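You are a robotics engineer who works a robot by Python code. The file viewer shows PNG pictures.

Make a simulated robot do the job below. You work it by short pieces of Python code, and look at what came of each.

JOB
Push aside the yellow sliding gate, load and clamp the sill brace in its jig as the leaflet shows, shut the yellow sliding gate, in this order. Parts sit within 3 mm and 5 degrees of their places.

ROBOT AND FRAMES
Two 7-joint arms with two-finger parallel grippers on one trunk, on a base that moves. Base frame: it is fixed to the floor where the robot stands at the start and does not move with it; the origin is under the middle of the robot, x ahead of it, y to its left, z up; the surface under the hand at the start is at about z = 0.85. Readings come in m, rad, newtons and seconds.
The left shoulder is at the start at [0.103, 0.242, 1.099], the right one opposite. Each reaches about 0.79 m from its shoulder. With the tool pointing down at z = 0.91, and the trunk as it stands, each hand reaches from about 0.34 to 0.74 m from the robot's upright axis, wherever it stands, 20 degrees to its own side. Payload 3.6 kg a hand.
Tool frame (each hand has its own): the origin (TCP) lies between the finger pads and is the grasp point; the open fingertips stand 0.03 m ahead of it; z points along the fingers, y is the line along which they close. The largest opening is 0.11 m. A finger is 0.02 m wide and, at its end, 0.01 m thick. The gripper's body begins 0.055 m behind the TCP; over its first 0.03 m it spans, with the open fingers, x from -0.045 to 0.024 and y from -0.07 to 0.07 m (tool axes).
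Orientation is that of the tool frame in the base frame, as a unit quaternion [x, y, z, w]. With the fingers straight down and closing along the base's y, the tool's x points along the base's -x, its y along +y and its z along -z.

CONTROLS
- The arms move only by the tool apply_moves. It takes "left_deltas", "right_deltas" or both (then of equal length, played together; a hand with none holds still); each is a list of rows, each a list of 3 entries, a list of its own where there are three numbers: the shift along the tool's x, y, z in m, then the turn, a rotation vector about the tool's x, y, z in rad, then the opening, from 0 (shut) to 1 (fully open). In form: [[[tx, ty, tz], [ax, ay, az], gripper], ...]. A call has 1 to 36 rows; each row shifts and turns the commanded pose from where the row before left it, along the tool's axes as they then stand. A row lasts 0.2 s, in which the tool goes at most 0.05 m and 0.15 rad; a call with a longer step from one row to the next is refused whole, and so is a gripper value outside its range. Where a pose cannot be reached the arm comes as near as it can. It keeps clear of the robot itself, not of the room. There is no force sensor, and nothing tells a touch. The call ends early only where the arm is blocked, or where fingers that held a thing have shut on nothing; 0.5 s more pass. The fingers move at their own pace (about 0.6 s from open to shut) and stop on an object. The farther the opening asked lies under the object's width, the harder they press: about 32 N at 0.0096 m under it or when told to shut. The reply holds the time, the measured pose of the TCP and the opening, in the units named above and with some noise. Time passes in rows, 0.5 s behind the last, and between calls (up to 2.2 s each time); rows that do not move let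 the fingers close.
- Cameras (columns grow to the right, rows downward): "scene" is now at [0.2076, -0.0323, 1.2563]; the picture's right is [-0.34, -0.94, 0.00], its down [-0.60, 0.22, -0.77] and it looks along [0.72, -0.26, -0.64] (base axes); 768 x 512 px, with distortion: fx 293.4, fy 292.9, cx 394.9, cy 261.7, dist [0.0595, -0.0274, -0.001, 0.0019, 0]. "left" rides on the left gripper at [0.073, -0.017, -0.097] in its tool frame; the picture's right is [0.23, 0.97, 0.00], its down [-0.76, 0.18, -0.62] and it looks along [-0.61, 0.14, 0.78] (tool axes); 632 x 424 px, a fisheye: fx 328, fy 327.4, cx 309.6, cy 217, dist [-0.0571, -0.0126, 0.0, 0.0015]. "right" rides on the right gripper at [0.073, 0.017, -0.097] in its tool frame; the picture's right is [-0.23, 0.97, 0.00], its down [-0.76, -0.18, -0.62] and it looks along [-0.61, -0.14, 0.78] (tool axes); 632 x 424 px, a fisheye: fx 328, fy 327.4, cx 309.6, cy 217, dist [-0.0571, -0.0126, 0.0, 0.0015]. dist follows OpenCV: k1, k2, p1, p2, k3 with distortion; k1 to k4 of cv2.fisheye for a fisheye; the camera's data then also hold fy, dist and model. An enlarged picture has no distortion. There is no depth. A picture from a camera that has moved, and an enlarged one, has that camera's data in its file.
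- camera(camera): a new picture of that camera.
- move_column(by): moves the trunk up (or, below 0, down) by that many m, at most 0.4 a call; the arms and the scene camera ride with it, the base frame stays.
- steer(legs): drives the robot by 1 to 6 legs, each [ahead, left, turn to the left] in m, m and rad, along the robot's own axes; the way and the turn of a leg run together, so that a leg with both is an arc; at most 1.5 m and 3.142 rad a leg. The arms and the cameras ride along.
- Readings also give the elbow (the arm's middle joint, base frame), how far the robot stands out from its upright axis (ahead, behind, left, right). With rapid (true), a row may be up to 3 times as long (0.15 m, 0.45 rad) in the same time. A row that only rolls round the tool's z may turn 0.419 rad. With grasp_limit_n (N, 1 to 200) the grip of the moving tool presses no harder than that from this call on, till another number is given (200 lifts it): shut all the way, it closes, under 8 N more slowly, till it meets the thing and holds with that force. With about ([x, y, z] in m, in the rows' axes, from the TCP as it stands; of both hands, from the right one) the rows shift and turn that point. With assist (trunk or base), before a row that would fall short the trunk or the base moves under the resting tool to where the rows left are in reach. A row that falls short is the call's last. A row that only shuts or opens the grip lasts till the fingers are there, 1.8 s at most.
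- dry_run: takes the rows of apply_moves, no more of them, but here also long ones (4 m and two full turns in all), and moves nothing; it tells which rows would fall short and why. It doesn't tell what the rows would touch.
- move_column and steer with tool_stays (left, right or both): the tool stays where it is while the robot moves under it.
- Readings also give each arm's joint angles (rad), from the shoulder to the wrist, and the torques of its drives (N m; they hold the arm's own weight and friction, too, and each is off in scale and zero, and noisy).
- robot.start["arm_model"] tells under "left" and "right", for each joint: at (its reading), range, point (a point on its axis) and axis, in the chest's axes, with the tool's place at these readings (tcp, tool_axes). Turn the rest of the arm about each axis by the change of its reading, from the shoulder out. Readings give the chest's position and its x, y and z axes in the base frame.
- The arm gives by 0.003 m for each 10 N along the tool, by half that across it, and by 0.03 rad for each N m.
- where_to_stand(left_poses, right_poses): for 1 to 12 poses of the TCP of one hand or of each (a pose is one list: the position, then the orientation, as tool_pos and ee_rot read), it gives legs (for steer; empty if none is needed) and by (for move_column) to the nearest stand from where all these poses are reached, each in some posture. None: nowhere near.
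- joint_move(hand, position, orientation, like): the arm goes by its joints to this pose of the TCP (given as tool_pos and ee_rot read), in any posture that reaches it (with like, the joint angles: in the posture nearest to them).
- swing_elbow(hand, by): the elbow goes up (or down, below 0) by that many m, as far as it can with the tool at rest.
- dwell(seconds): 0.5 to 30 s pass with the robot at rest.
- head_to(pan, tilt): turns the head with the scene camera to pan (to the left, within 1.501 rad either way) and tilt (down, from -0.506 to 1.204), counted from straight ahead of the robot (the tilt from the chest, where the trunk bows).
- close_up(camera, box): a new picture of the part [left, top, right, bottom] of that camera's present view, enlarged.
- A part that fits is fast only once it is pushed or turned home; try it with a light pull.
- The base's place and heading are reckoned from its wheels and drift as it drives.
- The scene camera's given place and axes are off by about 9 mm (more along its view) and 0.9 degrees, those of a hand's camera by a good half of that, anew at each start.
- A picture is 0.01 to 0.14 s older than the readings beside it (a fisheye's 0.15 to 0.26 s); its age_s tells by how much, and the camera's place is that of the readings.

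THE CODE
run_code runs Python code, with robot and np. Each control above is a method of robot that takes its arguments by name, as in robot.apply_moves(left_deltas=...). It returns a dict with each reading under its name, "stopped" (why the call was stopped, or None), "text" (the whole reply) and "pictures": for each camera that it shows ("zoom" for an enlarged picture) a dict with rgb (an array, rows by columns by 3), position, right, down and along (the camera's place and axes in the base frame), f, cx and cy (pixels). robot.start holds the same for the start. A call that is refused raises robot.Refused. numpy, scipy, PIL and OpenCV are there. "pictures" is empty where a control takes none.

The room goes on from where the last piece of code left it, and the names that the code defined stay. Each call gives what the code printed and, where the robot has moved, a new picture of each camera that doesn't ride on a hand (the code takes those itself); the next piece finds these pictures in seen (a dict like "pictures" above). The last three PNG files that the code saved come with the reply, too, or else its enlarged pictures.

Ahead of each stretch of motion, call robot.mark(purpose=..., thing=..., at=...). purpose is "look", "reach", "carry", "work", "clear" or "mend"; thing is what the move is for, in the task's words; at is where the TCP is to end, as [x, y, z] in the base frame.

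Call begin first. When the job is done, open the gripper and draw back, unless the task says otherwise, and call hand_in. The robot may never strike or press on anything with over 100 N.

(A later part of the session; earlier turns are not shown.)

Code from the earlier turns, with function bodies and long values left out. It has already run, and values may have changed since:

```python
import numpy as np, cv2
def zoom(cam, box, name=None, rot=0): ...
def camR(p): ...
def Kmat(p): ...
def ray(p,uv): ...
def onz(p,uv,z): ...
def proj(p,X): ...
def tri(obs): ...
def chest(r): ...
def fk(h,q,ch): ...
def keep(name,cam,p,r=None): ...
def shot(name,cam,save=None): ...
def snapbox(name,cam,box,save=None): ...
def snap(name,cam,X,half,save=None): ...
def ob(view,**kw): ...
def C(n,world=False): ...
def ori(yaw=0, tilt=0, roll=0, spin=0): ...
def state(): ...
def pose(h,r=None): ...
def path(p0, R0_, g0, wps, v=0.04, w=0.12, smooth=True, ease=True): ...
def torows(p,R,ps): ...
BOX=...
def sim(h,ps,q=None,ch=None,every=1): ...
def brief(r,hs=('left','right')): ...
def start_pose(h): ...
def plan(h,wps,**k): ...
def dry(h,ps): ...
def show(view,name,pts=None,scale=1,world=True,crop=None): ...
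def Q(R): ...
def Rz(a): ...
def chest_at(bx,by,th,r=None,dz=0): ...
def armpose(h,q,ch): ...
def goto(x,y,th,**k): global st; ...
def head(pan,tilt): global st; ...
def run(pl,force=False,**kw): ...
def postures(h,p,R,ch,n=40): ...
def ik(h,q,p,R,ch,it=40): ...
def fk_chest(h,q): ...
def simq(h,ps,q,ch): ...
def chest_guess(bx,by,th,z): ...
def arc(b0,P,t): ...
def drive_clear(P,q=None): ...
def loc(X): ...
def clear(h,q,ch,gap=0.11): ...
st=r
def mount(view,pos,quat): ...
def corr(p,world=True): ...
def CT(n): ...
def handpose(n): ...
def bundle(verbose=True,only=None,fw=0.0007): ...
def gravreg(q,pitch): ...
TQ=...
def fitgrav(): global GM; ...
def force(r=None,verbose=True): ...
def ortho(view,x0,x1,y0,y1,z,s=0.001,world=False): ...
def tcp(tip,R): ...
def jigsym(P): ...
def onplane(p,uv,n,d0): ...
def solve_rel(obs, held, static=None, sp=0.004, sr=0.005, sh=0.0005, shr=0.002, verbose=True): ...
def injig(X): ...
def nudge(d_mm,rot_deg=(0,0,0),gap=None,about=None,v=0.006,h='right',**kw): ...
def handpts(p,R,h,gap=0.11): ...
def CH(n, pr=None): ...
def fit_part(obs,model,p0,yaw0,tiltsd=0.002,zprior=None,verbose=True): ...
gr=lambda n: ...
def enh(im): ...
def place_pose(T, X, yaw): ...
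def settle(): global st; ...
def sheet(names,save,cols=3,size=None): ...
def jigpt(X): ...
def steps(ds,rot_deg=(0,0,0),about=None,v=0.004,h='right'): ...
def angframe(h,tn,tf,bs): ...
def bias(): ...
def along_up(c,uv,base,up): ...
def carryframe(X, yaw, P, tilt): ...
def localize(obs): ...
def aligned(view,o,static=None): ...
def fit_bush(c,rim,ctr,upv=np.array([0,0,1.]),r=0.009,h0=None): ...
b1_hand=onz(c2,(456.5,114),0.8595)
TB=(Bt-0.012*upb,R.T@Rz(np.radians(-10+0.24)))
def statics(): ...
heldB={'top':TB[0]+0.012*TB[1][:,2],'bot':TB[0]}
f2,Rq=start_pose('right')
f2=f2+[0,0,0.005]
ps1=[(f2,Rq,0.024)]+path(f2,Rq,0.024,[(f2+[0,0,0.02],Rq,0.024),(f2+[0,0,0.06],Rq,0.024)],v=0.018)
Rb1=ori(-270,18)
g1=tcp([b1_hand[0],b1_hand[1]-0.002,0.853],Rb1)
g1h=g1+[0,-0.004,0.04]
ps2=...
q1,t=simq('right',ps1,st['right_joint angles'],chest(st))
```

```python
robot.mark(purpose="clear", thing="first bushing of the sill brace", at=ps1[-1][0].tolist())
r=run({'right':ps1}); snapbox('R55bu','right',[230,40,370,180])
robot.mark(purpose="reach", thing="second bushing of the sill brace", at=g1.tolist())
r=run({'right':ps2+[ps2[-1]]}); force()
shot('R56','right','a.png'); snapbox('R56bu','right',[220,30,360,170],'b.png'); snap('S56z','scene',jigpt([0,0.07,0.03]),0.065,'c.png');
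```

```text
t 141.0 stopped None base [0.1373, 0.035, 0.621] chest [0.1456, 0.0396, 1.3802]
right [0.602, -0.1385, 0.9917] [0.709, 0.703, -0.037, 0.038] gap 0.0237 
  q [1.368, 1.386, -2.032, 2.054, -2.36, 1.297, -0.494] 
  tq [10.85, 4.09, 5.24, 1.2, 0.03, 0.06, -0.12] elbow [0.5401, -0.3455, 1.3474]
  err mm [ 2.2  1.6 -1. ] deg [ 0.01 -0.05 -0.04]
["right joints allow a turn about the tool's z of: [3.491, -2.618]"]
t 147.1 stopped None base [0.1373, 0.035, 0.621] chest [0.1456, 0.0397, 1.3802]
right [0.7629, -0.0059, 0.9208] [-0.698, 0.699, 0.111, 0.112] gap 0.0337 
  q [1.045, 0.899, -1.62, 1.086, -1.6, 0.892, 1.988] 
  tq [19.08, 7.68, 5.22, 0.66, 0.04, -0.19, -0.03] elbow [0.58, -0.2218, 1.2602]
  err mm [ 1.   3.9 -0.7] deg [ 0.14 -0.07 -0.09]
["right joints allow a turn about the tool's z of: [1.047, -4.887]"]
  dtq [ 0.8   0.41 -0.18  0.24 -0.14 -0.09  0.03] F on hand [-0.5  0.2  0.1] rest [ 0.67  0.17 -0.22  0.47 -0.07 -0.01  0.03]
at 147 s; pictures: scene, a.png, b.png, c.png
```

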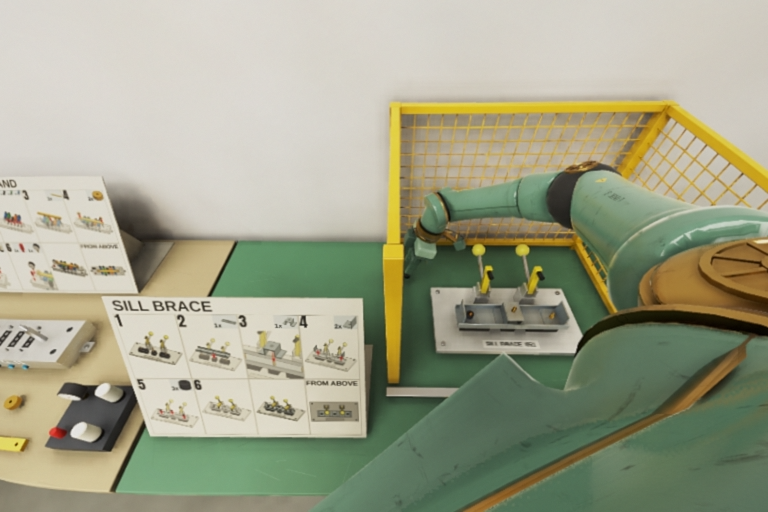

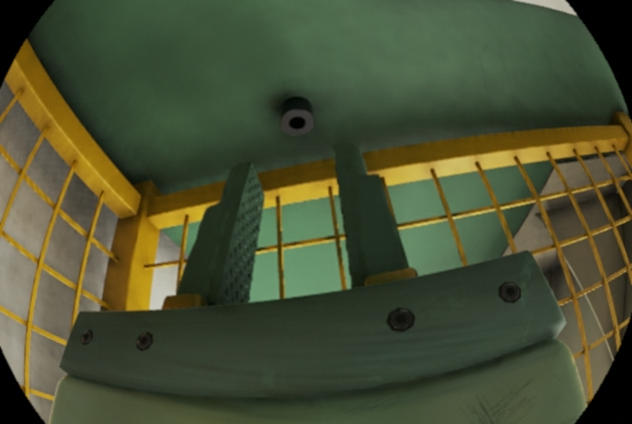

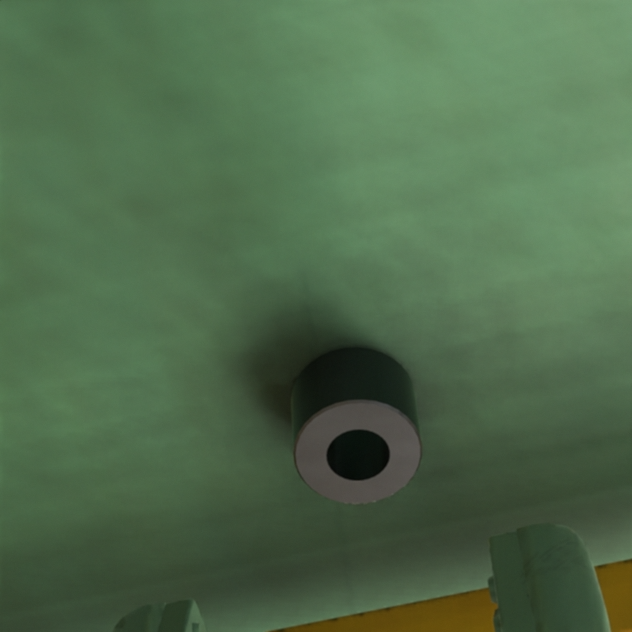

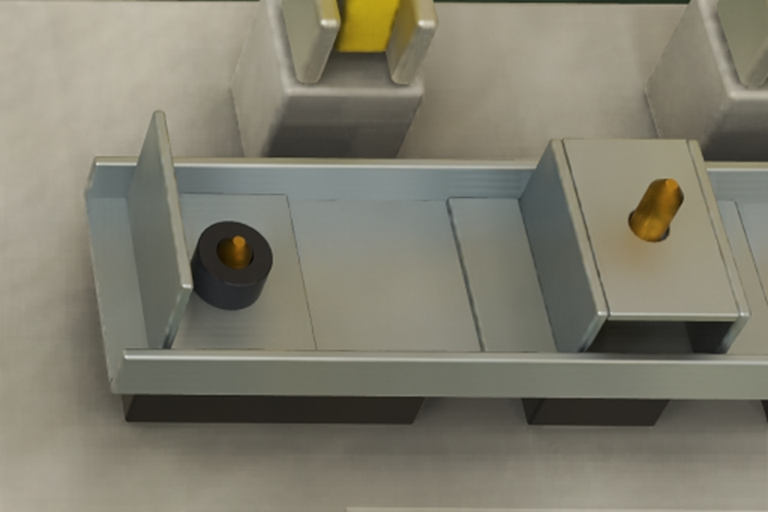

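```python
TQ.append((st['right_joint angles'],0.0295,st['right_joint torques'])); fitgrav()
c=CH('R56bu'); B=fit_bush(c,[(294,454),(422.5,452),(358,400),(358,505)],(358.3,454.5)); print(B,onz(c,(358.3,454.5),0.860))
c2=CH('R56'); print('rail foot',onz(c2,(300,165),B[2]-0.012),'mesh',onz(c2,(278,197),B[2]+0.01))
bp,bR=bias(); g1=tcp([B[0],B[1]+0.0025,B[2]-0.0067],Rb1)-bp*[1,0.8,0.6]
ps=plan('right',[(g1+[0,0,0.015],Rb1,0.033),(g1,Rb1,0.033)],v=0.009); print(simq('right',[(a+bp,b,c_) for a,b,c_ in ps],st['right_joint angles'],chest(st))[1]); print('block corner',g1+bp+Rb1@[-0.045,0,-0.065])
```

```text
[0.7618 0.0067 0.8558] [0.7612 0.0032 0.86  ]
rail foot [0.7704 0.051  0.8438] mesh [0.7854 0.0513 0.8658]
clear (0.011, 'wallL', 'hand') jm [1.93 1.17 0.95 0.84 1.27 1.97 1.03] e 0.000 q2max 0.89 end [ 0.96  0.77 -1.58  0.88 -1.52  0.86  1.86]
block corner [0.7618 0.0234 0.9531]
at 147 s; pictures: none, as the robot has not moved
```

```python
B=onz(c,(358.3,454.5),0.8578); g1=tcp([B[0],B[1]+0.0025,B[2]-0.0062],Rb1)-bp*[1,0.8,0.6]
r=run({'right':plan('right',[(g1+[0,0,0.015],Rb1,0.033),(g1,Rb1,0.033)],v=0.009)+[(g1,Rb1,0.033)]}); F=force()
snapbox('R57bu','right',[230,90,370,230],'a.png');
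```

```text
t 148.7 stopped None base [0.1373, 0.035, 0.621] chest [0.1454, 0.0398, 1.3802]
right [0.7627, -0.0032, 0.8808] [-0.698, 0.699, 0.111, 0.112] gap 0.0337 
  q [0.963, 0.791, -1.581, 0.902, -1.531, 0.857, 1.876] 
  tq [18.8, 6.61, 3.98, -0.03, -0.01, -0.05, -0.13] elbow [0.5715, -0.198, 1.2349]
  err mm [2.2 1.7 0.2] deg [ 0.14 -0.07 -0.09]
["right joints allow a turn about the tool's z of: [1.047, -4.712]"]
  dtq [ 0.01 -1.01 -0.55 -0.33 -0.15  0.04 -0.07] F on hand [-0.2  0.1  1.8] rest [ 0.8  -0.96 -0.11 -0.19 -0.05  0.04 -0.07]
at 149 s; pictures: scene, a.png
```

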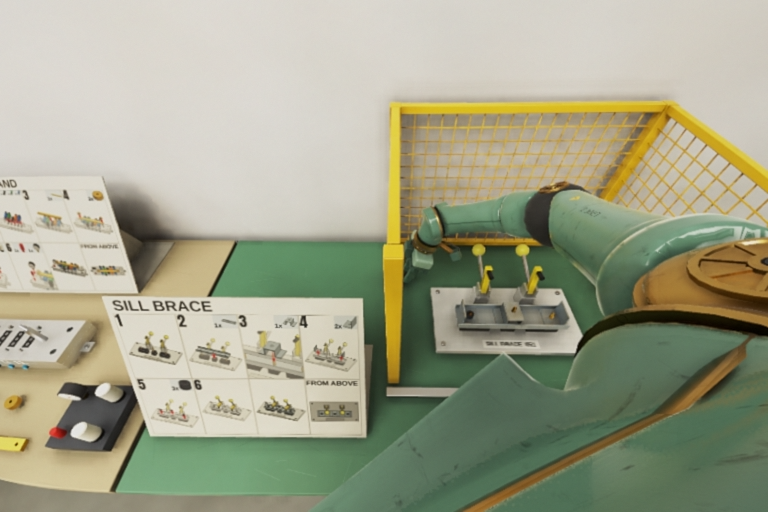

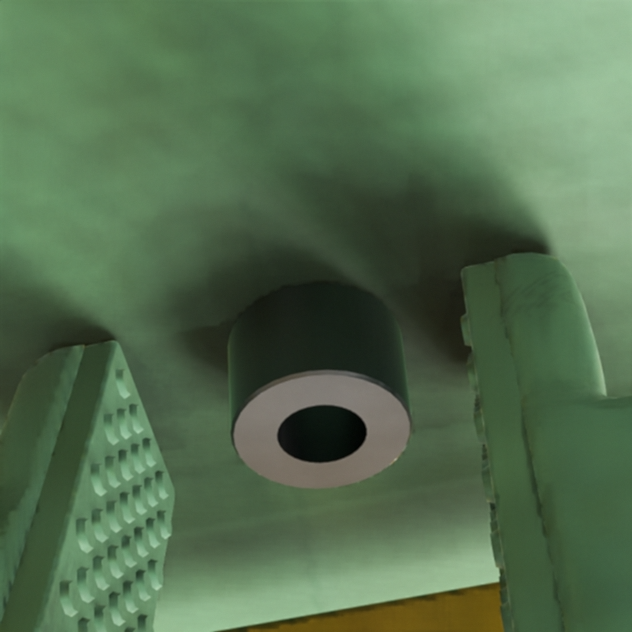

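```python
p,R=pose('right'); upb=R.T@[0,0,1]
Bt=fit_bush(CT('R57bu'),[(231,438),(411,424),(320,370),(322,488.5)],(322,434),upb); print(Bt)
assert Bt[2]<0.0265 and abs(Bt[0])<0.006
r=run({'right':[(g1,Rb1,0)]}); force()
snapbox('R58bu','right',[230,90,370,230],'a.png')
p,R=pose('right'); upb=R.T@[0,0,1]; Bt[1]=-0.0003
TB=(Bt-0.012*upb,R.T@Rz(np.radians(90)))
OFF=np.array([0.005,-0.002,-0.002])
for yw in (100,110,120,135):
    f1,Rq=place_pose(TB,jigpt([0,0,0.066])-OFF-[0.002,0.002,0],yw)
    ps=plan('right',[(g1+[0,-0.008,0.05],Rb1,0),(g1+[-0.01,-0.025,0.16],Rb1,0),(f1+[0.03,0.06,0.07],Rq,0),(f1+[0,0,0.04],Rq,0)],v=0.028,w=0.11)
    ps+=path(ps[-1][0],Rq,0,[(f1,Rq,0)],v=0.012)
    q1,t=simq('right',[(a+OFF+[0.002,0.002,0],b,0.018) for a,b,_ in ps],st['right_joint angles'],chest(st)); print(yw,len(ps),t)
    print('   ',simq('right',[(f1+OFF+[0.002,0.002,-0.033],Rq,0.026)],q1,chest(st))[1])
```

```text
[-0.0014  0.0009  0.0231]
t 149.3 stopped None base [0.1373, 0.035, 0.621] chest [0.1455, 0.0396, 1.3802]
right [0.7629, -0.0033, 0.8807] [-0.698, 0.699, 0.112, 0.111] gap 0.0167 
  q [0.965, 0.791, -1.581, 0.901, -1.531, 0.859, 1.874] 
  tq [18.83, 7.45, 3.89, 0.7, 0.06, -0.11, -0.02] elbow [0.5715, -0.198, 1.2349]
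  err mm [2.4 1.6 0.1] deg [ 0.14  0.09 -0.07]
["right joints allow a turn about the tool's z of: [1.047, -4.712]"]
  dtq [ 0.01 -0.15 -0.65  0.4  -0.08 -0.02  0.04] F on hand [-0.1 -0.4  1.8] rest [ 0.7   0.2  -0.31  0.37 -0.04 -0.01  0.04]
100 22 clear (0.018, 'wallL', 'hand') jm [1.7  0.72 0.61 0.57 1.12 1.77 0.91] e 0.000 q2max 1.85 end [ 1.15  1.75 -1.95  1.84 -1.47  0.73  1.62]
    clear (0.007, 'armR', 'hand') jm [1.83 0.9  0.52 0.76 1.49 2.25 1.42] e 0.000 q2max 1.66 end [ 1.14  1.66 -2.04  1.75 -1.37  0.61  1.59]
110 22 clear (0.018, 'wallL', 'hand') jm [1.7  0.75 0.63 0.61 1.13 1.76 0.91] e 0.000 q2max 1.82 end [ 1.15  1.73 -1.93  1.8  -1.46  0.82  1.41]
    clear (0.012, 'armR', 'hand') jm [1.83 0.93 0.55 0.79 1.5  2.16 1.63] e 0.000 q2max 1.64 end [ 1.13  1.64 -2.02  1.72 -1.36  0.7   1.38]
120 22 clear (0.018, 'wallL', 'hand') jm [1.7  0.78 0.65 0.64 1.14 1.69 0.92] e 0.000 q2max 1.79 end [ 1.15  1.7  -1.92  1.77 -1.48  0.9   1.22]
    clear (0.017, 'armR', 'hand') jm [1.84 0.95 0.57 0.82 1.48 2.08 1.81] e 0.000 q2max 1.61 end [ 1.13  1.61 -1.99  1.69 -1.38  0.78  1.19]
135 22 clear (0.018, 'wallL', 'hand') jm [1.69 0.82 0.67 0.69 1.14 1.58 0.92] e 0.000 q2max 1.74 end [ 1.16  1.66 -1.9   1.74 -1.53  1.02  0.97]
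    clear (0.014, 'armR', 'hand') jm [1.84 0.99 0.6  0.86 1.42 1.96 2.05] e 0.000 q2max 1.57 end [ 1.13  1.57 -1.96  1.65 -1.44  0.91  0.95]
at 149 s; pictures: scene, a.png
```

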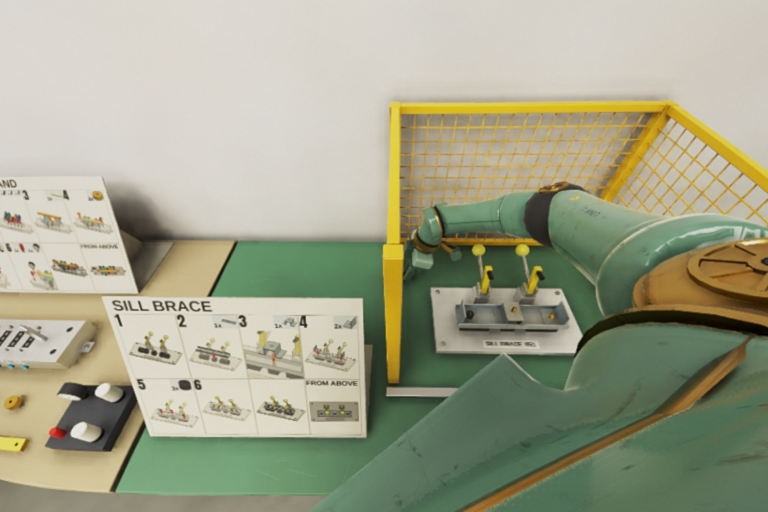

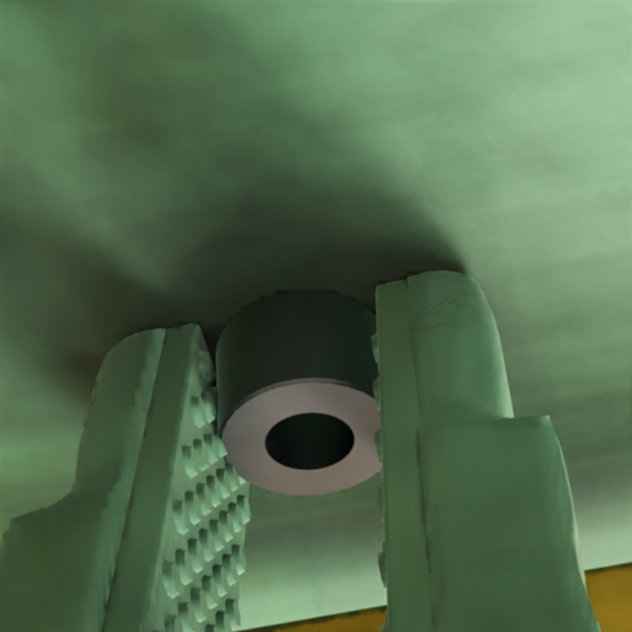

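```python
Bt=onplane(CT('R58bu'),(310,441),upb,upb@Bt+0.0005); print(Bt, fit_bush(CT('R58bu'),[(219,443),(308,378),(310,495.5)],(310,441),upb))
TB=(Bt-0.012*upb,TB[1])
f1,Rq=place_pose(TB,jigpt([0,0,0.066])-OFF-[0.002,0.002,0],125)
ps=plan('right',[(g1+[0,-0.008,0.05],Rb1,0),(g1+[-0.01,-0.025,0.165],Rb1,0),(f1+[0.03,0.06,0.08],Rq,0),(f1+[0,0,0.04],Rq,0)],v=0.028,w=0.11)
ps+=path(ps[-1][0],Rq,0,[(f1,Rq,0)],v=0.012)
sim('right',[(a+OFF,b,0.018) for a,b,_ in ps],every=2)
robot.mark(purpose="carry", thing="second bushing of the sill brace", at=(f1-[0,0,0.032]).tolist())
r=run({'right':ps+[ps[-1]]}); force()
snapbox('R59bu','right',[220,40,400,220],'a.png'); snapbox('R59w','right',[120,0,520,300],'b.png'); snap('S59z','scene',jigpt([0,0.0,0.04]),0.055,'c.png');
```

```text
[-0.0017 -0.0003  0.0226] [-0.0015 -0.0003  0.0223]
0 [ 0.766 -0.009  0.892] [ 0.98  0.83 -1.59  0.94 -1.54  0.87  1.88] 0.0 el [ 0.58 -0.21  1.24] (0.019, 'ballL', 'hand')
2 [ 0.764 -0.018  0.947] [ 1.09  0.98 -1.63  1.18 -1.63  0.93  2.01] 0.0 el [ 0.58 -0.24  1.28] (0.029, 'wallL', 'hand')
4 [ 0.759 -0.026  1.001] [ 1.2   1.1  -1.65  1.37 -1.7   1.02  2.08] 0.0 el [ 0.58 -0.27  1.31] (0.037, 'wallL', 'hand')
6 [ 0.747 -0.043  1.042] [ 1.28  1.21 -1.65  1.51 -1.73  1.11  2.05] 0.0 el [ 0.57 -0.3   1.33] (0.054, 'wallL', 'hand')
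8 [ 0.716 -0.085  1.052] [ 1.28  1.36 -1.66  1.65 -1.7   1.15  1.85] 0.0 el [ 0.55 -0.34  1.35] (0.088, 'armL', 'hand')
10 [ 0.683 -0.129  1.06 ] [ 1.27  1.5  -1.68  1.76 -1.68  1.19  1.61] 0.0 el [ 0.52 -0.37  1.36] (0.048, 'armL', 'hand')
12 [ 0.65  -0.172  1.066] [ 1.26  1.64 -1.69  1.84 -1.67  1.24  1.37] 0.0 el [ 0.49 -0.4   1.37] (0.039, 'armL', 'hand')
14 [ 0.625 -0.215  1.05 ] [ 1.22  1.74 -1.75  1.87 -1.63  1.18  1.22] 0.0 el [ 0.46 -0.41  1.38] (0.028, 'armL', 'hand')
16 [ 0.609 -0.247  1.029] [ 1.19  1.78 -1.83  1.84 -1.57  1.08  1.13] 0.0 el [ 0.45 -0.42  1.39] (0.047, 'armL', 'hand')
18 [ 0.609 -0.247  1.014] [ 1.18  1.75 -1.87  1.82 -1.55  1.03  1.14] 0.0 el [ 0.46 -0.42  1.38] (0.047, 'armL', 'hand')
20 [ 0.609 -0.247  0.994] [ 1.17  1.7  -1.92  1.77 -1.51  0.96  1.13] 0.0 el [ 0.47 -0.41  1.38] (0.044, 'armR', 'hand')
21 [ 0.609 -0.247  0.989] [ 1.17  1.69 -1.93  1.76 -1.49  0.94  1.13] 0.0 el [ 0.47 -0.41  1.37] (0.039, 'armR', 'hand')
t 154.0 stopped None base [0.1373, 0.035, 0.621] chest [0.1457, 0.0396, 1.3802]
right [0.6064, -0.244, 0.9904] [0.876, -0.456, -0.139, -0.072] gap 0.0167 
  q [1.171, 1.693, -1.925, 1.782, -1.515, 0.935, 1.159] 
  tq [4.72, 8.94, 5.14, 0.93, 0.09, 0.02, -0.03] elbow [0.4736, -0.4098, 1.3768]
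  err mm [ 2.6  1.  -0.8] deg [-0.07 -0.12  0.07]
["right joints allow a turn about the tool's z of: [1.745, -4.014]"]
  dtq [-0.69  0.61  0.15  0.4  -0.08 -0.04  0.03] F on hand [-0.1  0.1  0.2] rest [-0.67  0.6   0.17  0.45 -0.05 -0.03  0.03]
at 154 s; pictures: scene, a.png, b.png, c.png
```

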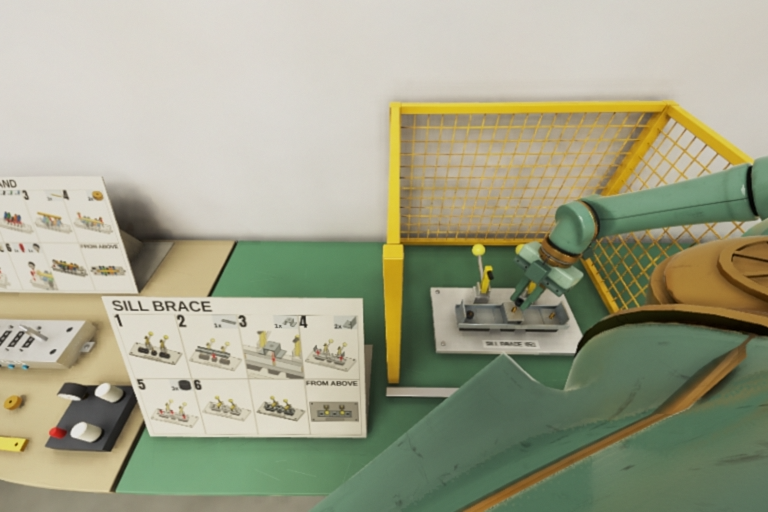

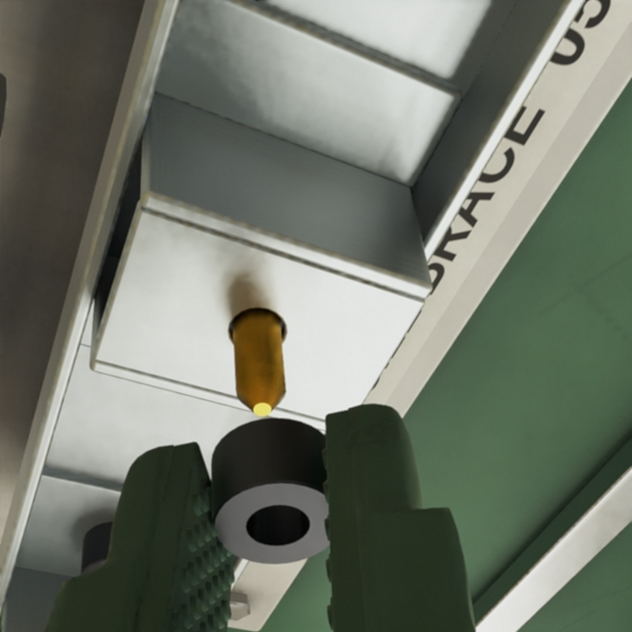

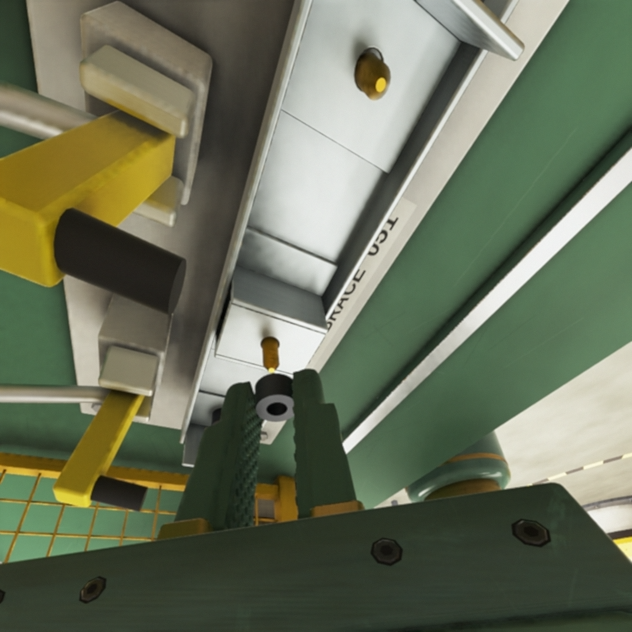

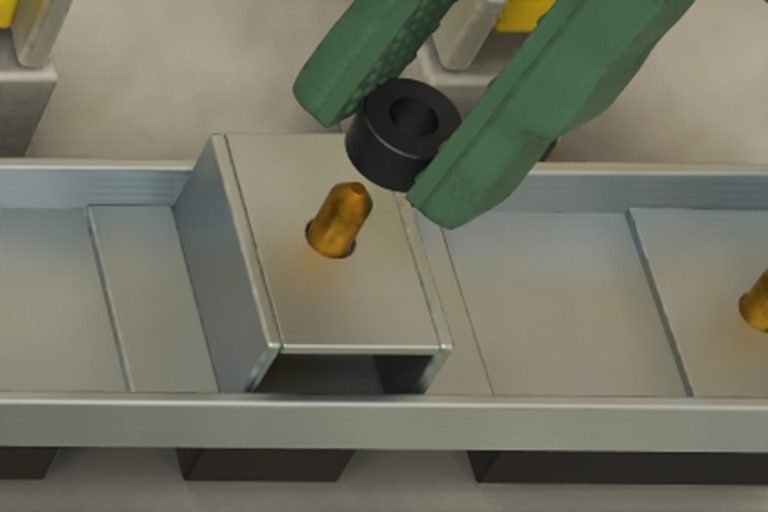

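```python
heldB={'top':TB[0]+0.012*TB[1][:,2],'bot':TB[0]}
o59={'R59bu':dict(top=(278.5,525.5),pinMc=(262,409.5),ktfr=(143,195),ktnr=(431,290),ktfl=(92,369)),'R59w':dict(pinRc=(381,85),kaFR=(519,51)),
'S59z':dict(top=(413,117),pinMc=(357,188),ktfl=(213,134),ktnl=(268,348),ktnr=(453,348))}
p_,R_,H=solve_rel(o59,heldB,statics())
for k in H: print(k,injig(H[k]))
```

```text
R59bu.top:0.0 R59bu.pinMc:0.3 R59bu.ktfr:0.6 R59bu.ktnr:0.7 R59bu.ktfl:0.9 R59w.pinRc:0.9 R59w.kaFR:0.9 S59z.top:0.2 S59z.pinMc:0.3 S59z.ktfl:0.6 S59z.ktnl:0.3 S59z.ktnr:0.1 
hand true-reading mm [ 4.6 -4.8 -1.1] deg [-0.22 -0.02  0.2 ] in hand [-0.7 -0.1  1.1] [-0.  0.  0.] sd [0.32 0.33 0.35]
top [-0.2 -3.  77.2]
bot [-0.2 -3.1 65.2]
at 154 s; pictures: none, as the robot has not moved
```

```python
F=steps([[0.2,2.8,-5],[0,0,-14]],v=0.0045)
snapbox('R60bu','right',[220,40,400,220],'a.png'); snap('S60z','scene',jigpt([0,0.0,0.04]),0.055,'b.png');
```

```text
t 155.6 stopped None base [0.1372, 0.035, 0.621] chest [0.1455, 0.0399, 1.3802]
right [0.6059, -0.24, 0.9711] [0.876, -0.455, -0.141, -0.072] gap 0.0167 
  q [1.145, 1.641, -1.957, 1.738, -1.466, 0.867, 1.155] 
  tq [5.85, 10.05, 4.84, -1.46, -0.2, -0.16, -0.12] elbow [0.4853, -0.4022, 1.3689]
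  err mm [ 1.9  2.2 -1.1] deg [0.05 0.07 0.19]
["right joints allow a turn about the tool's z of: [1.745, -4.014]"]
  dtq [-0.12  1.29  0.18 -1.95 -0.36 -0.23 -0.06] F on hand [-2.  3. -1.] rest [-0.28 -0.15 -0.07 -0.42  0.09 -0.   -0.06]
at 156 s; pictures: scene, a.png, b.png
```

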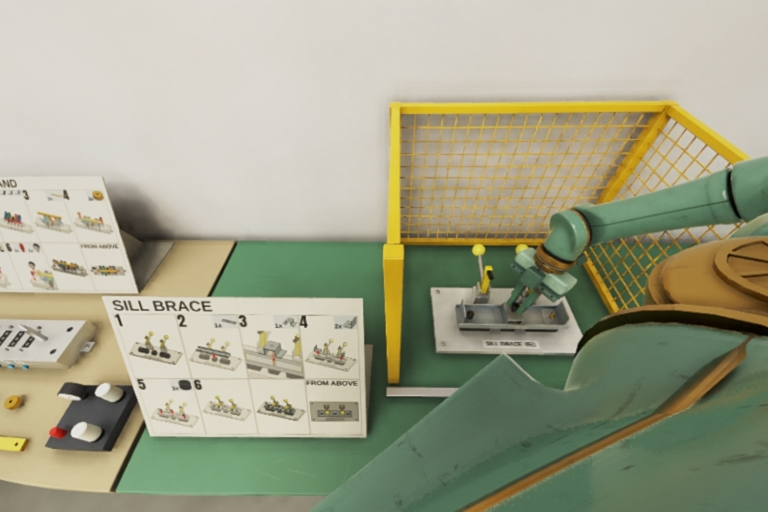

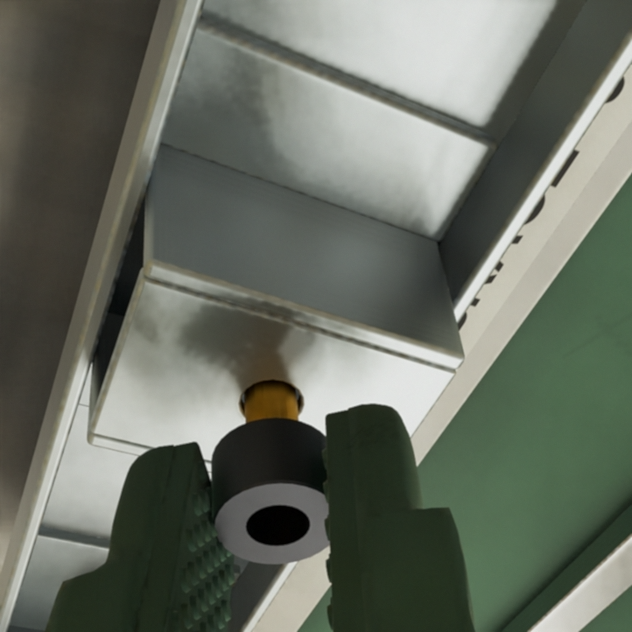

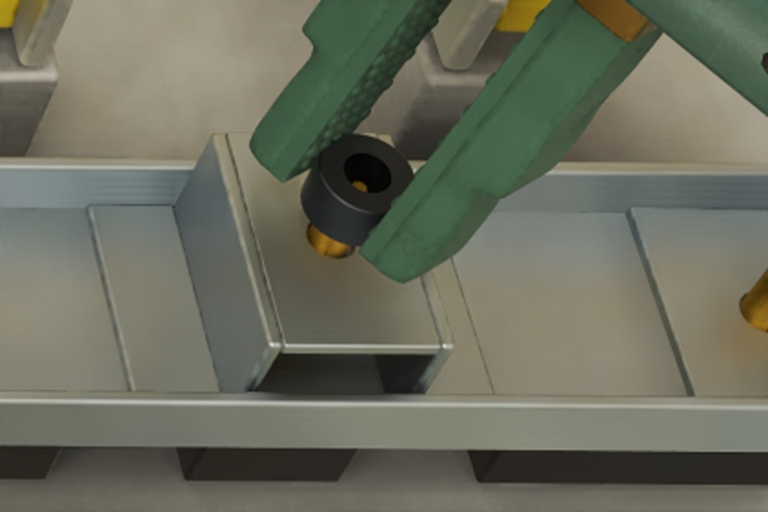

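```python
F=steps([[-0.3,0.3,-11.5]],v=0.004)
snapbox('R61bu','right',[220,40,400,220],'a.png'); snap('S61z','scene',jigpt([0,0.0,0.04]),0.055,'b.png')
f1,Rq=start_pose('right'); f1=f1+[0,0,0.002]
ps1=[(f1,Rq,0.027)]+path(f1,Rq,0.027,[(f1+[0,0,0.05],Rq,0.03)],v=0.018)
BOX['strut']=[[0.45,0.40,0.85],[0.56,0.53,1.0]]
for P,yw in [((0.06,0.39,50),-200),((0.065,0.38,55),-200),((0.06,0.39,50),-170)]:
    top,Rt=carryframe([0.68,0.42,1.37],yw,P,0); print(P,top)
    ps2=path(ps1[-1][0],Rq,0.03,[([0.63,-0.2,1.12],ori(-230,12),0.035),(top,Rt,0.035)],v=0.04,w=0.12)
    q1,t=simq('right',ps1+ps2,st['right_joint angles'],chest(st)); print(len(ps2),t); print(drive_clear(P,q1))
    ch=chest_at(*P); p,R=armpose('right',q1,ch); R3=ori(yw,-2); g3=tcp(loc('bu3')-[0,0,0.007],R3)
    q2,t=simq('right',path(p,R,0.035,[(g3+[0,0,0.2],R3,0.035),(g3,R3,0.035)]),q1,ch); print(t)
```

```text
t 156.7 stopped None base [0.1373, 0.035, 0.621] chest [0.1444, 0.0372, 1.3796]
right [0.6063, -0.2388, 0.9612] [0.876, -0.456, -0.139, -0.072] gap 0.0167 
  q [1.127, 1.613, -1.972, 1.714, -1.438, 0.827, 1.15] 
  tq [3.63, 7.96, 4.12, -0.23, -0.1, -0.13, -0.04] elbow [0.4922, -0.3975, 1.3623]
  err mm [2.6 3.1 0.5] deg [-0.07 -0.12  0.07]
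["right joints allow a turn about the tool's z of: [1.745, -4.014]"]
  dtq [-2.62 -1.08 -0.35 -0.69 -0.25 -0.2   0.02] F on hand [-0.6  0.1  5.1] rest [-1.82 -0.58  0.5  -0.21  0.01  0.03  0.02]
(0.06, 0.39, 50) [ 0.7452 -0.0903  1.37  ]
12 clear (0.023, 'armR', 'hand') jm [1.07 0.78 0.6  0.51 0.17 0.1  1.76] e 0.000 q2max 1.78 end [ 1.9   1.15 -1.39  1.48 -2.69  2.76  0.37]
(0.068, 'wallL', 'hand')
clear (-0.003, 'leafTop', 'fore') jm [1.17 1.22 1.25 0.8  0.2  0.16 1.87] e 0.000 q2max 1.21 end [ 0.61  0.82 -0.97  1.18 -2.51  1.38  1.1 ]
(0.065, 0.38, 55) [ 0.7306 -0.1318  1.37  ]
11 clear (0.023, 'armR', 'hand') jm [1.04 0.78 0.6  0.51 0.11 0.01 1.76] e 0.000 q2max 1.78 end [ 1.93  1.28 -1.4   1.57 -2.75  2.85  0.35]
(0.068, 'wallL', 'hand')
clear (0.019, 'leafTop', 'fore') jm [1.17 1.21 1.27 0.72 0.15 0.09 1.72] e 0.000 q2max 1.35 end [ 0.6   0.96 -1.07  1.27 -2.39  1.27  1.26]
(0.06, 0.39, 50) [ 0.7452 -0.0903  1.37  ]
12 clear (0.023, 'armR', 'hand') jm [1.06 0.78 0.6  0.51 0.2  0.12 1.76] e 0.000 q2max 1.78 end [ 1.91  1.15 -1.41  1.48 -2.67  2.74 -0.13]
(0.068, 'wallL', 'hand')
clear (0.001, 'leafTop', 'fore') jm [1.15 1.25 1.23 0.8  0.22 0.18 2.36] e 0.000 q2max 1.22 end [ 0.63  0.85 -1.02  1.19 -2.46  1.33  0.61]
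at 157 s; pictures: scene, a.png, b.png
```

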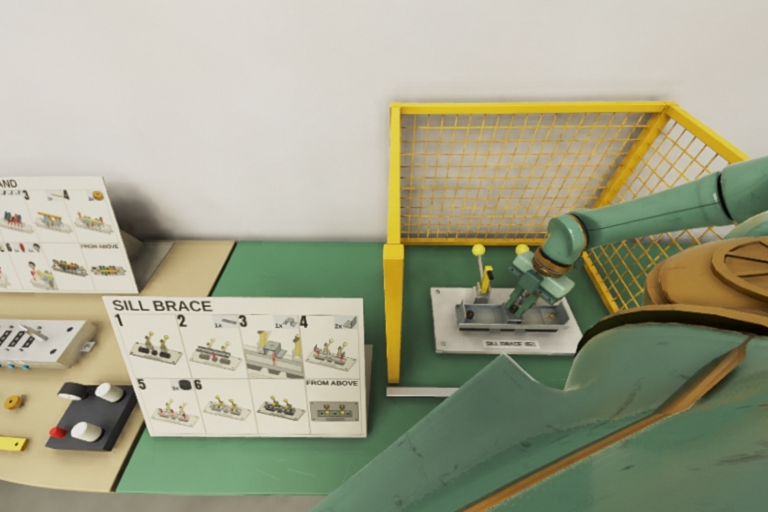

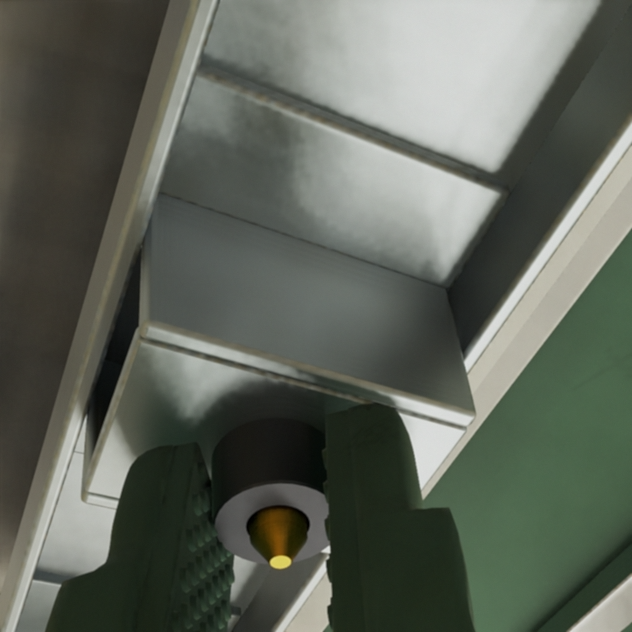

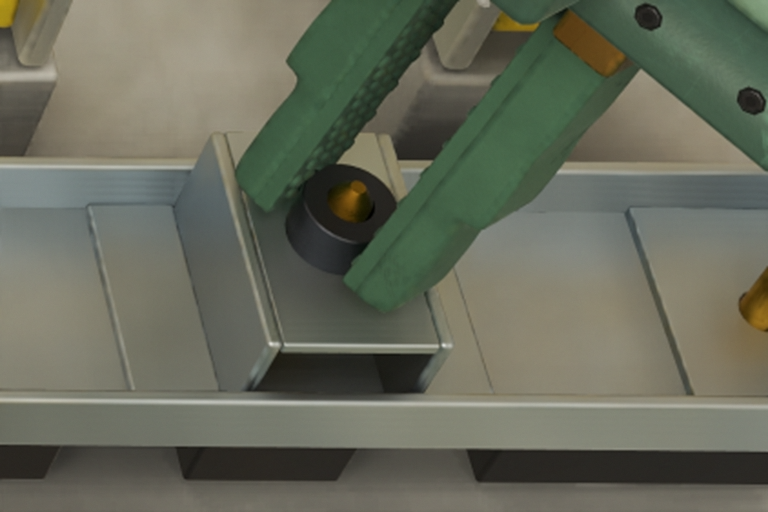

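```python
print(onz(C('S8',True),(271,277),0.846),onz(C('S38',True),(303,265),0.846),onz(C('R9',True),(541,112),0.846))
BOX['leaf2']=[[0.68,0.66,0.85],[0.92,1.1,1.13]]
for P,yw,tl in [((0.06,0.39,50),-110,0),((0.06,0.39,50),-70,4),((0.065,0.38,55),-90,2),((0.065,0.38,55),-60,5)]:
    top,Rt=carryframe([0.68,0.42,1.37],yw,P,tl); print(P,yw,top)
    ps2=path(ps1[-1][0],Rq,0.03,[([0.63,-0.2,1.10],ori(-200,12),0.035),(top,Rt,0.035)],v=0.04,w=0.14)
    q1,t=simq('right',ps1+ps2,st['right_joint angles'],chest(st)); print(len(ps2),t); print(drive_clear(P,q1))
    ch=chest_at(*P); p,R=armpose('right',q1,ch); R3=ori(yw,tl); g3=tcp(loc('bu3')-[0,0,0.007],R3)
    q2,t=simq('right',path(p,R,0.035,[(g3+[0,0,0.2],R3,0.035),(g3,R3,0.035)]),q1,ch); print(t)
    q2,e_=ik('right',q2+[0.4,0,-0.7,0,0.4,-0.3,0],g3,R3,ch)
    q3,t=simq('right',path(g3,R3,0.035,[(g3+[0,0,0.2],R3,0.035),(p,R,0.035)]),q2,ch); print('  up',q2.round(2),t,fk('right',q3,ch)[2][3],fk('right',q1,ch)[2][3])
```

```text
[0.7158 0.7368 0.846 ] [0.719  0.7399 0.846 ] [0.895  0.7471 0.846 ]
(0.06, 0.39, 50) -110 [ 0.7452 -0.0903  1.37  ]
15 clear (0.023, 'armR', 'hand') jm [1.01 0.82 0.6  0.56 0.27 0.18 1.83] e 0.000 q2max 1.74 end [ 1.95  1.16 -1.47  1.48 -2.6   2.69 -1.13]
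(0.068, 'wallL', 'hand')
clear (0.012, 'leafTop', 'fore') jm [1.1  1.26 1.16 0.82 0.29 0.23 1.93] e 0.000 q2max 1.23 end [ 0.73  0.86 -1.17  1.15 -2.32  1.28 -0.44]
  up [ 1.09  0.88 -1.84  1.15 -1.89  0.98 -0.27] clear (0.034, 'leafLow', 'hand') jm [0.69 1.32 0.64 0.82 0.65 0.48 2.08] e 0.000 q2max 1.24 end [ 2.28  1.14 -1.92  1.48 -2.21  2.38 -0.92] [0.5539 0.1757 1.4692] [0.5647 0.1856 1.4351]
(0.06, 0.39, 50) -70 [ 0.7452 -0.0903  1.37  ]
20 clear (0.023, 'armR', 'hand') jm [0.92 0.82 0.6  0.56 0.26 0.17 1.17] e 0.000 q2max 1.74 end [ 2.05  1.13 -1.61  1.47 -2.6   2.69 -1.83]
(0.067, 'wallLtop', 'hand')
clear (0.015, 'leafTop', 'fore') jm [1.   1.24 1.02 0.83 0.29 0.23 1.23] e 0.000 q2max 1.21 end [ 0.8   0.84 -1.29  1.13 -2.34  1.31 -1.08]
  up [ 1.15  0.83 -1.94  1.13 -1.9   1.01 -0.91] clear (0.031, 'leafLow', 'hand') jm [0.58 1.27 0.47 0.83 0.7  0.53 1.41] e 0.000 q2max 1.19 end [ 2.38  1.09 -2.09  1.47 -2.16  2.34 -1.59] [0.5492 0.182  1.4875] [0.5632 0.1903 1.4474]
(0.065, 0.38, 55) -90 [ 0.7306 -0.1318  1.37  ]
17 clear (0.023, 'armR', 'hand') jm [0.96 0.82 0.6  0.56 0.12 0.01 1.43] e 0.000 q2max 1.74 end [ 2.01  1.26 -1.51  1.56 -2.74  2.85 -1.58]
(0.068, 'wallL', 'hand')
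clear (0.026, 'leafTop', 'fore') jm [1.08 1.23 1.16 0.75 0.16 0.08 1.51] e 0.000 q2max 1.34 end [ 0.67  0.95 -1.16  1.23 -2.31  1.27 -0.69]
  up [ 1.07  0.97 -1.84  1.23 -1.92  0.98 -0.53] clear (0.038, 'leafLow', 'hand') jm [0.68 1.21 0.7  0.75 0.44 0.28 1.65] e 0.000 q2max 1.36 end [ 2.29  1.25 -1.87  1.56 -2.42  2.58 -1.35] [0.5736 0.1798 1.4521] [0.5803 0.1878 1.4302]
(0.065, 0.38, 55) -60 [ 0.7306 -0.1318  1.37  ]
21 clear (0.023, 'armR', 'hand') jm [0.89 0.82 0.6  0.56 0.11 0.03 0.93] e 0.000 q2max 1.74 end [ 2.08  1.25 -1.6   1.58 -2.75  2.84 -2.08]
(0.067, 'wallL', 'hand')
clear (0.026, 'leafTop', 'fore') jm [1.   1.23 1.06 0.73 0.15 0.09 1.  ] e 0.000 q2max 1.33 end [ 0.73  0.95 -1.28  1.25 -2.35  1.27 -1.13]
  up [ 1.14  0.94 -1.95  1.25 -1.97  0.98 -0.95] clear (0.029, 'leafLow', 'hand') jm [0.57 1.24 0.55 0.73 0.48 0.34 1.18] e 0.000 q2max 1.33 end [ 2.4   1.22 -2.02  1.58 -2.38  2.52 -1.83] [0.5704 0.1803 1.4643] [0.5793 0.1888 1.4369]
at 157 s; pictures: none, as the robot has not moved
```

```python
import inspect
print(pose('right'))
print(ps1)
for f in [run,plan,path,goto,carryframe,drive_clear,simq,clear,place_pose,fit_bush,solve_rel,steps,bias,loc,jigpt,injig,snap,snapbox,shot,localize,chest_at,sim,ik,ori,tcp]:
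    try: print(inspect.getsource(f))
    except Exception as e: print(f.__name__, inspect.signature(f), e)
```

```text
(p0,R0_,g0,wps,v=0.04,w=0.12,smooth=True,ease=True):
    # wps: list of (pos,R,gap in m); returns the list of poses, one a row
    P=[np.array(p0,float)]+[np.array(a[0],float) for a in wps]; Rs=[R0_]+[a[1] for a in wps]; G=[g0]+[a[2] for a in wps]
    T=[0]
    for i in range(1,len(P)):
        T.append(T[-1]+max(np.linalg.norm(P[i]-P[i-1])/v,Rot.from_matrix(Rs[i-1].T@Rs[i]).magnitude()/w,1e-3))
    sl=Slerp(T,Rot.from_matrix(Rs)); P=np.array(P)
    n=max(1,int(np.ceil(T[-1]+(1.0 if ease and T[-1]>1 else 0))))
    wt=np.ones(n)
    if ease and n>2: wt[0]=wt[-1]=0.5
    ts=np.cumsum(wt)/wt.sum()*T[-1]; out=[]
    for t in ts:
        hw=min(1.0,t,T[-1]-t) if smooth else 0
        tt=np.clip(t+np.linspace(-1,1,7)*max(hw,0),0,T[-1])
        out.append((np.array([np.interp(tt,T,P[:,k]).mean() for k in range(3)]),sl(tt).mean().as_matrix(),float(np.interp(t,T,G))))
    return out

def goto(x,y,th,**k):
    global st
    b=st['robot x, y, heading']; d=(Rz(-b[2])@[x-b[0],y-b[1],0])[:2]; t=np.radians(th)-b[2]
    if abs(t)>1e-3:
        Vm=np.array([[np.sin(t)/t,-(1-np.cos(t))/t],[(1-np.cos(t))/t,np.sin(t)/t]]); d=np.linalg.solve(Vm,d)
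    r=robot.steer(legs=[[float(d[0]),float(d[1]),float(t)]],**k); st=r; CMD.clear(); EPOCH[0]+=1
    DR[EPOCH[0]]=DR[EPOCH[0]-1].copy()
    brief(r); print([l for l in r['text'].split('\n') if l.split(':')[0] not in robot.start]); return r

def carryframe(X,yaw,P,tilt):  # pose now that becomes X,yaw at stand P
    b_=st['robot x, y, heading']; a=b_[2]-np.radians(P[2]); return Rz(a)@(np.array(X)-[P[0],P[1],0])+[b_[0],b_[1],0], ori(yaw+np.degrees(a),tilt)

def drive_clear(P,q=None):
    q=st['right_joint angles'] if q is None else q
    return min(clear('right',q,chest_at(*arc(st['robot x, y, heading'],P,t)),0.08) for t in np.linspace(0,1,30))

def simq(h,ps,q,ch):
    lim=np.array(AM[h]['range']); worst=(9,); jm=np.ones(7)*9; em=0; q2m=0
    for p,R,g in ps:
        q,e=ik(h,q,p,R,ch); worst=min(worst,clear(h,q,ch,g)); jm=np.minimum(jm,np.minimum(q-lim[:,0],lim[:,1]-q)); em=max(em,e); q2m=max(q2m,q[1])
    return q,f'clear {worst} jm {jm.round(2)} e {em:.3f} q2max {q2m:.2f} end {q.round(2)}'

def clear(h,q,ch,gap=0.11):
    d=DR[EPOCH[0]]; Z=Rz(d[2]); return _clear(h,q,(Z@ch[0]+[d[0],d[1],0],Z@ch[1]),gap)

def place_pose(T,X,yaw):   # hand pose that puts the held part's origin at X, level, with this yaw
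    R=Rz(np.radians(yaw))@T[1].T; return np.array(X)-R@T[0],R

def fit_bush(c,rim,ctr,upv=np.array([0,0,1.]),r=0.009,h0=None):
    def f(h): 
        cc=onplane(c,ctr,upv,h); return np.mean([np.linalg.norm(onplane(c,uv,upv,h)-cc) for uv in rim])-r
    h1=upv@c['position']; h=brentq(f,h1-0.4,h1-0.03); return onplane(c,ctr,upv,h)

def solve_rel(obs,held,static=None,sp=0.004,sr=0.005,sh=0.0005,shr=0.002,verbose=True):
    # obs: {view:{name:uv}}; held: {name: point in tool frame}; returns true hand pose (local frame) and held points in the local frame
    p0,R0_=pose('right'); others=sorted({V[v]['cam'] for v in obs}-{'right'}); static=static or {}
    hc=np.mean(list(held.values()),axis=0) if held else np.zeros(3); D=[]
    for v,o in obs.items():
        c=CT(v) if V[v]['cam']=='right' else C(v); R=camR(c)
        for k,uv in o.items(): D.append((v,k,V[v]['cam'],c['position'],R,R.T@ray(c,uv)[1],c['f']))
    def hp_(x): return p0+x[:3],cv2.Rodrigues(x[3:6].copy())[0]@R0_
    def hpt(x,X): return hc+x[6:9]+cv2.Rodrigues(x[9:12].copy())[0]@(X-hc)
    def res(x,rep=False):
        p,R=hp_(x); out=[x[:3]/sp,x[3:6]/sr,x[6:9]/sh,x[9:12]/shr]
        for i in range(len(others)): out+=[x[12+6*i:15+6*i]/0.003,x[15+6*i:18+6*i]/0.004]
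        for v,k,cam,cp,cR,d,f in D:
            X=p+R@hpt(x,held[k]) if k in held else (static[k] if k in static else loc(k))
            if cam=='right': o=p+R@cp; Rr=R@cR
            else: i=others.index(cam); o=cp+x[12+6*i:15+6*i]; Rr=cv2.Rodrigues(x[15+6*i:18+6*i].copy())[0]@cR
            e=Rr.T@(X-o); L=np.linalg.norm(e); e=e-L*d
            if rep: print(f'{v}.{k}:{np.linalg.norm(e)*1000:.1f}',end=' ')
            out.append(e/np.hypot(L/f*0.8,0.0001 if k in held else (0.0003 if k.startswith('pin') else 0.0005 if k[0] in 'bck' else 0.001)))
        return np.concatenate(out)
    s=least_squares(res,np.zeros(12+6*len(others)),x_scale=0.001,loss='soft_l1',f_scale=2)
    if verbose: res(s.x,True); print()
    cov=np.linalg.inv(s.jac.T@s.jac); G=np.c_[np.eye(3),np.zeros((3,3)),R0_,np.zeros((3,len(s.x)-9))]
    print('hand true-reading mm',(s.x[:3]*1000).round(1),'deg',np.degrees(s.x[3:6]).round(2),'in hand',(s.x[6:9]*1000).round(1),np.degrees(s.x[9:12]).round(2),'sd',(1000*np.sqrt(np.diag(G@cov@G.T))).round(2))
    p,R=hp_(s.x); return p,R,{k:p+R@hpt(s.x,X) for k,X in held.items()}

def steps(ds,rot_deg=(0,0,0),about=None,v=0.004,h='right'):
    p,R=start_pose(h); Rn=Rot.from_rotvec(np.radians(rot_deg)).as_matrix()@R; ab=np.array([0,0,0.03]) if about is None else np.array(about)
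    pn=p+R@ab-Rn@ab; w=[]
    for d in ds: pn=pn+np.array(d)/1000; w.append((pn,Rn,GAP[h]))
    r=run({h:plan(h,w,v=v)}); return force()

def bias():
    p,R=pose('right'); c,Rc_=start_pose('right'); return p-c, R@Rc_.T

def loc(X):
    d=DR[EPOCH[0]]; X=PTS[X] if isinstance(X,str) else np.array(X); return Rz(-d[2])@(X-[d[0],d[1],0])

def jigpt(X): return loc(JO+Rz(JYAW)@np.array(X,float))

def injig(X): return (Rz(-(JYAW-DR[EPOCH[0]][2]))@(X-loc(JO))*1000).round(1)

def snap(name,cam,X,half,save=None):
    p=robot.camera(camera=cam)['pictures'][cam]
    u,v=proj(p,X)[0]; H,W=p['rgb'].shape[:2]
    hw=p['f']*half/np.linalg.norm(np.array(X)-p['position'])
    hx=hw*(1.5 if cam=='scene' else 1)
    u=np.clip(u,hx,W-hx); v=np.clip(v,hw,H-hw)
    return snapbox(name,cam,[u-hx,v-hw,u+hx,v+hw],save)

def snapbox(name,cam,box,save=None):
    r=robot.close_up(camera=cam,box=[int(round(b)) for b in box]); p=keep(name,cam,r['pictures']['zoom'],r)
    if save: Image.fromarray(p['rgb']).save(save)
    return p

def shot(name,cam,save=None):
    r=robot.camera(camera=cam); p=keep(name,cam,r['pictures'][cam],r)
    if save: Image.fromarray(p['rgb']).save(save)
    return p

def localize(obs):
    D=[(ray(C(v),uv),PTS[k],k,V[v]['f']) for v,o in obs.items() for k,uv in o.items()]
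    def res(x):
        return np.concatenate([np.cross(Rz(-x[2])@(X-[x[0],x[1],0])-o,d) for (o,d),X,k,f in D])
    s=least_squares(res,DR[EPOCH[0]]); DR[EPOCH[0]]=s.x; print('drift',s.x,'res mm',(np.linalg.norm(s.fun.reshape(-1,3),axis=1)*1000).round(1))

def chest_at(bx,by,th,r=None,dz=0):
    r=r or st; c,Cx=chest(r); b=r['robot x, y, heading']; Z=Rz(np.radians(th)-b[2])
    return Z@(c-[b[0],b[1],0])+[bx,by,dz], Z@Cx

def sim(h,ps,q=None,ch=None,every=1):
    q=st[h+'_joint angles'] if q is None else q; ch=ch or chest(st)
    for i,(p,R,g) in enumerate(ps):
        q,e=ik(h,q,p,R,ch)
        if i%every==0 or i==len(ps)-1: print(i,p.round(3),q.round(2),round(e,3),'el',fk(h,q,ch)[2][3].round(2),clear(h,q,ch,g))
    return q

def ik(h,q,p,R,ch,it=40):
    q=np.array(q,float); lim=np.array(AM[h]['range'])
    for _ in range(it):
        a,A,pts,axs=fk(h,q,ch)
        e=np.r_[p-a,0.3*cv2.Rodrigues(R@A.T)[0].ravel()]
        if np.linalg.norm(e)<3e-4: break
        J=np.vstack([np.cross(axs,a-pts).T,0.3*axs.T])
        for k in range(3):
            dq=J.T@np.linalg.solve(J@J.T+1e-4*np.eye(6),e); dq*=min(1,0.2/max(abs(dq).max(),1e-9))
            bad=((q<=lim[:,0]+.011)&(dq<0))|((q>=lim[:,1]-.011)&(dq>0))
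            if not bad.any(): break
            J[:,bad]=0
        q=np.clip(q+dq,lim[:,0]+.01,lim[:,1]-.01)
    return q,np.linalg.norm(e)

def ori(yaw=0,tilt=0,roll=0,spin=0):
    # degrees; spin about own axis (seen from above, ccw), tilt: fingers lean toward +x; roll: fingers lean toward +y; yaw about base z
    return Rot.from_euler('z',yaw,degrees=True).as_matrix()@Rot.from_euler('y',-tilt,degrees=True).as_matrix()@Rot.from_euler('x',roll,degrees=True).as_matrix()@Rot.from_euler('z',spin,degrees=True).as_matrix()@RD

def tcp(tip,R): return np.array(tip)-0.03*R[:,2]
at 157 s; pictures: none, as the robot has not moved
```

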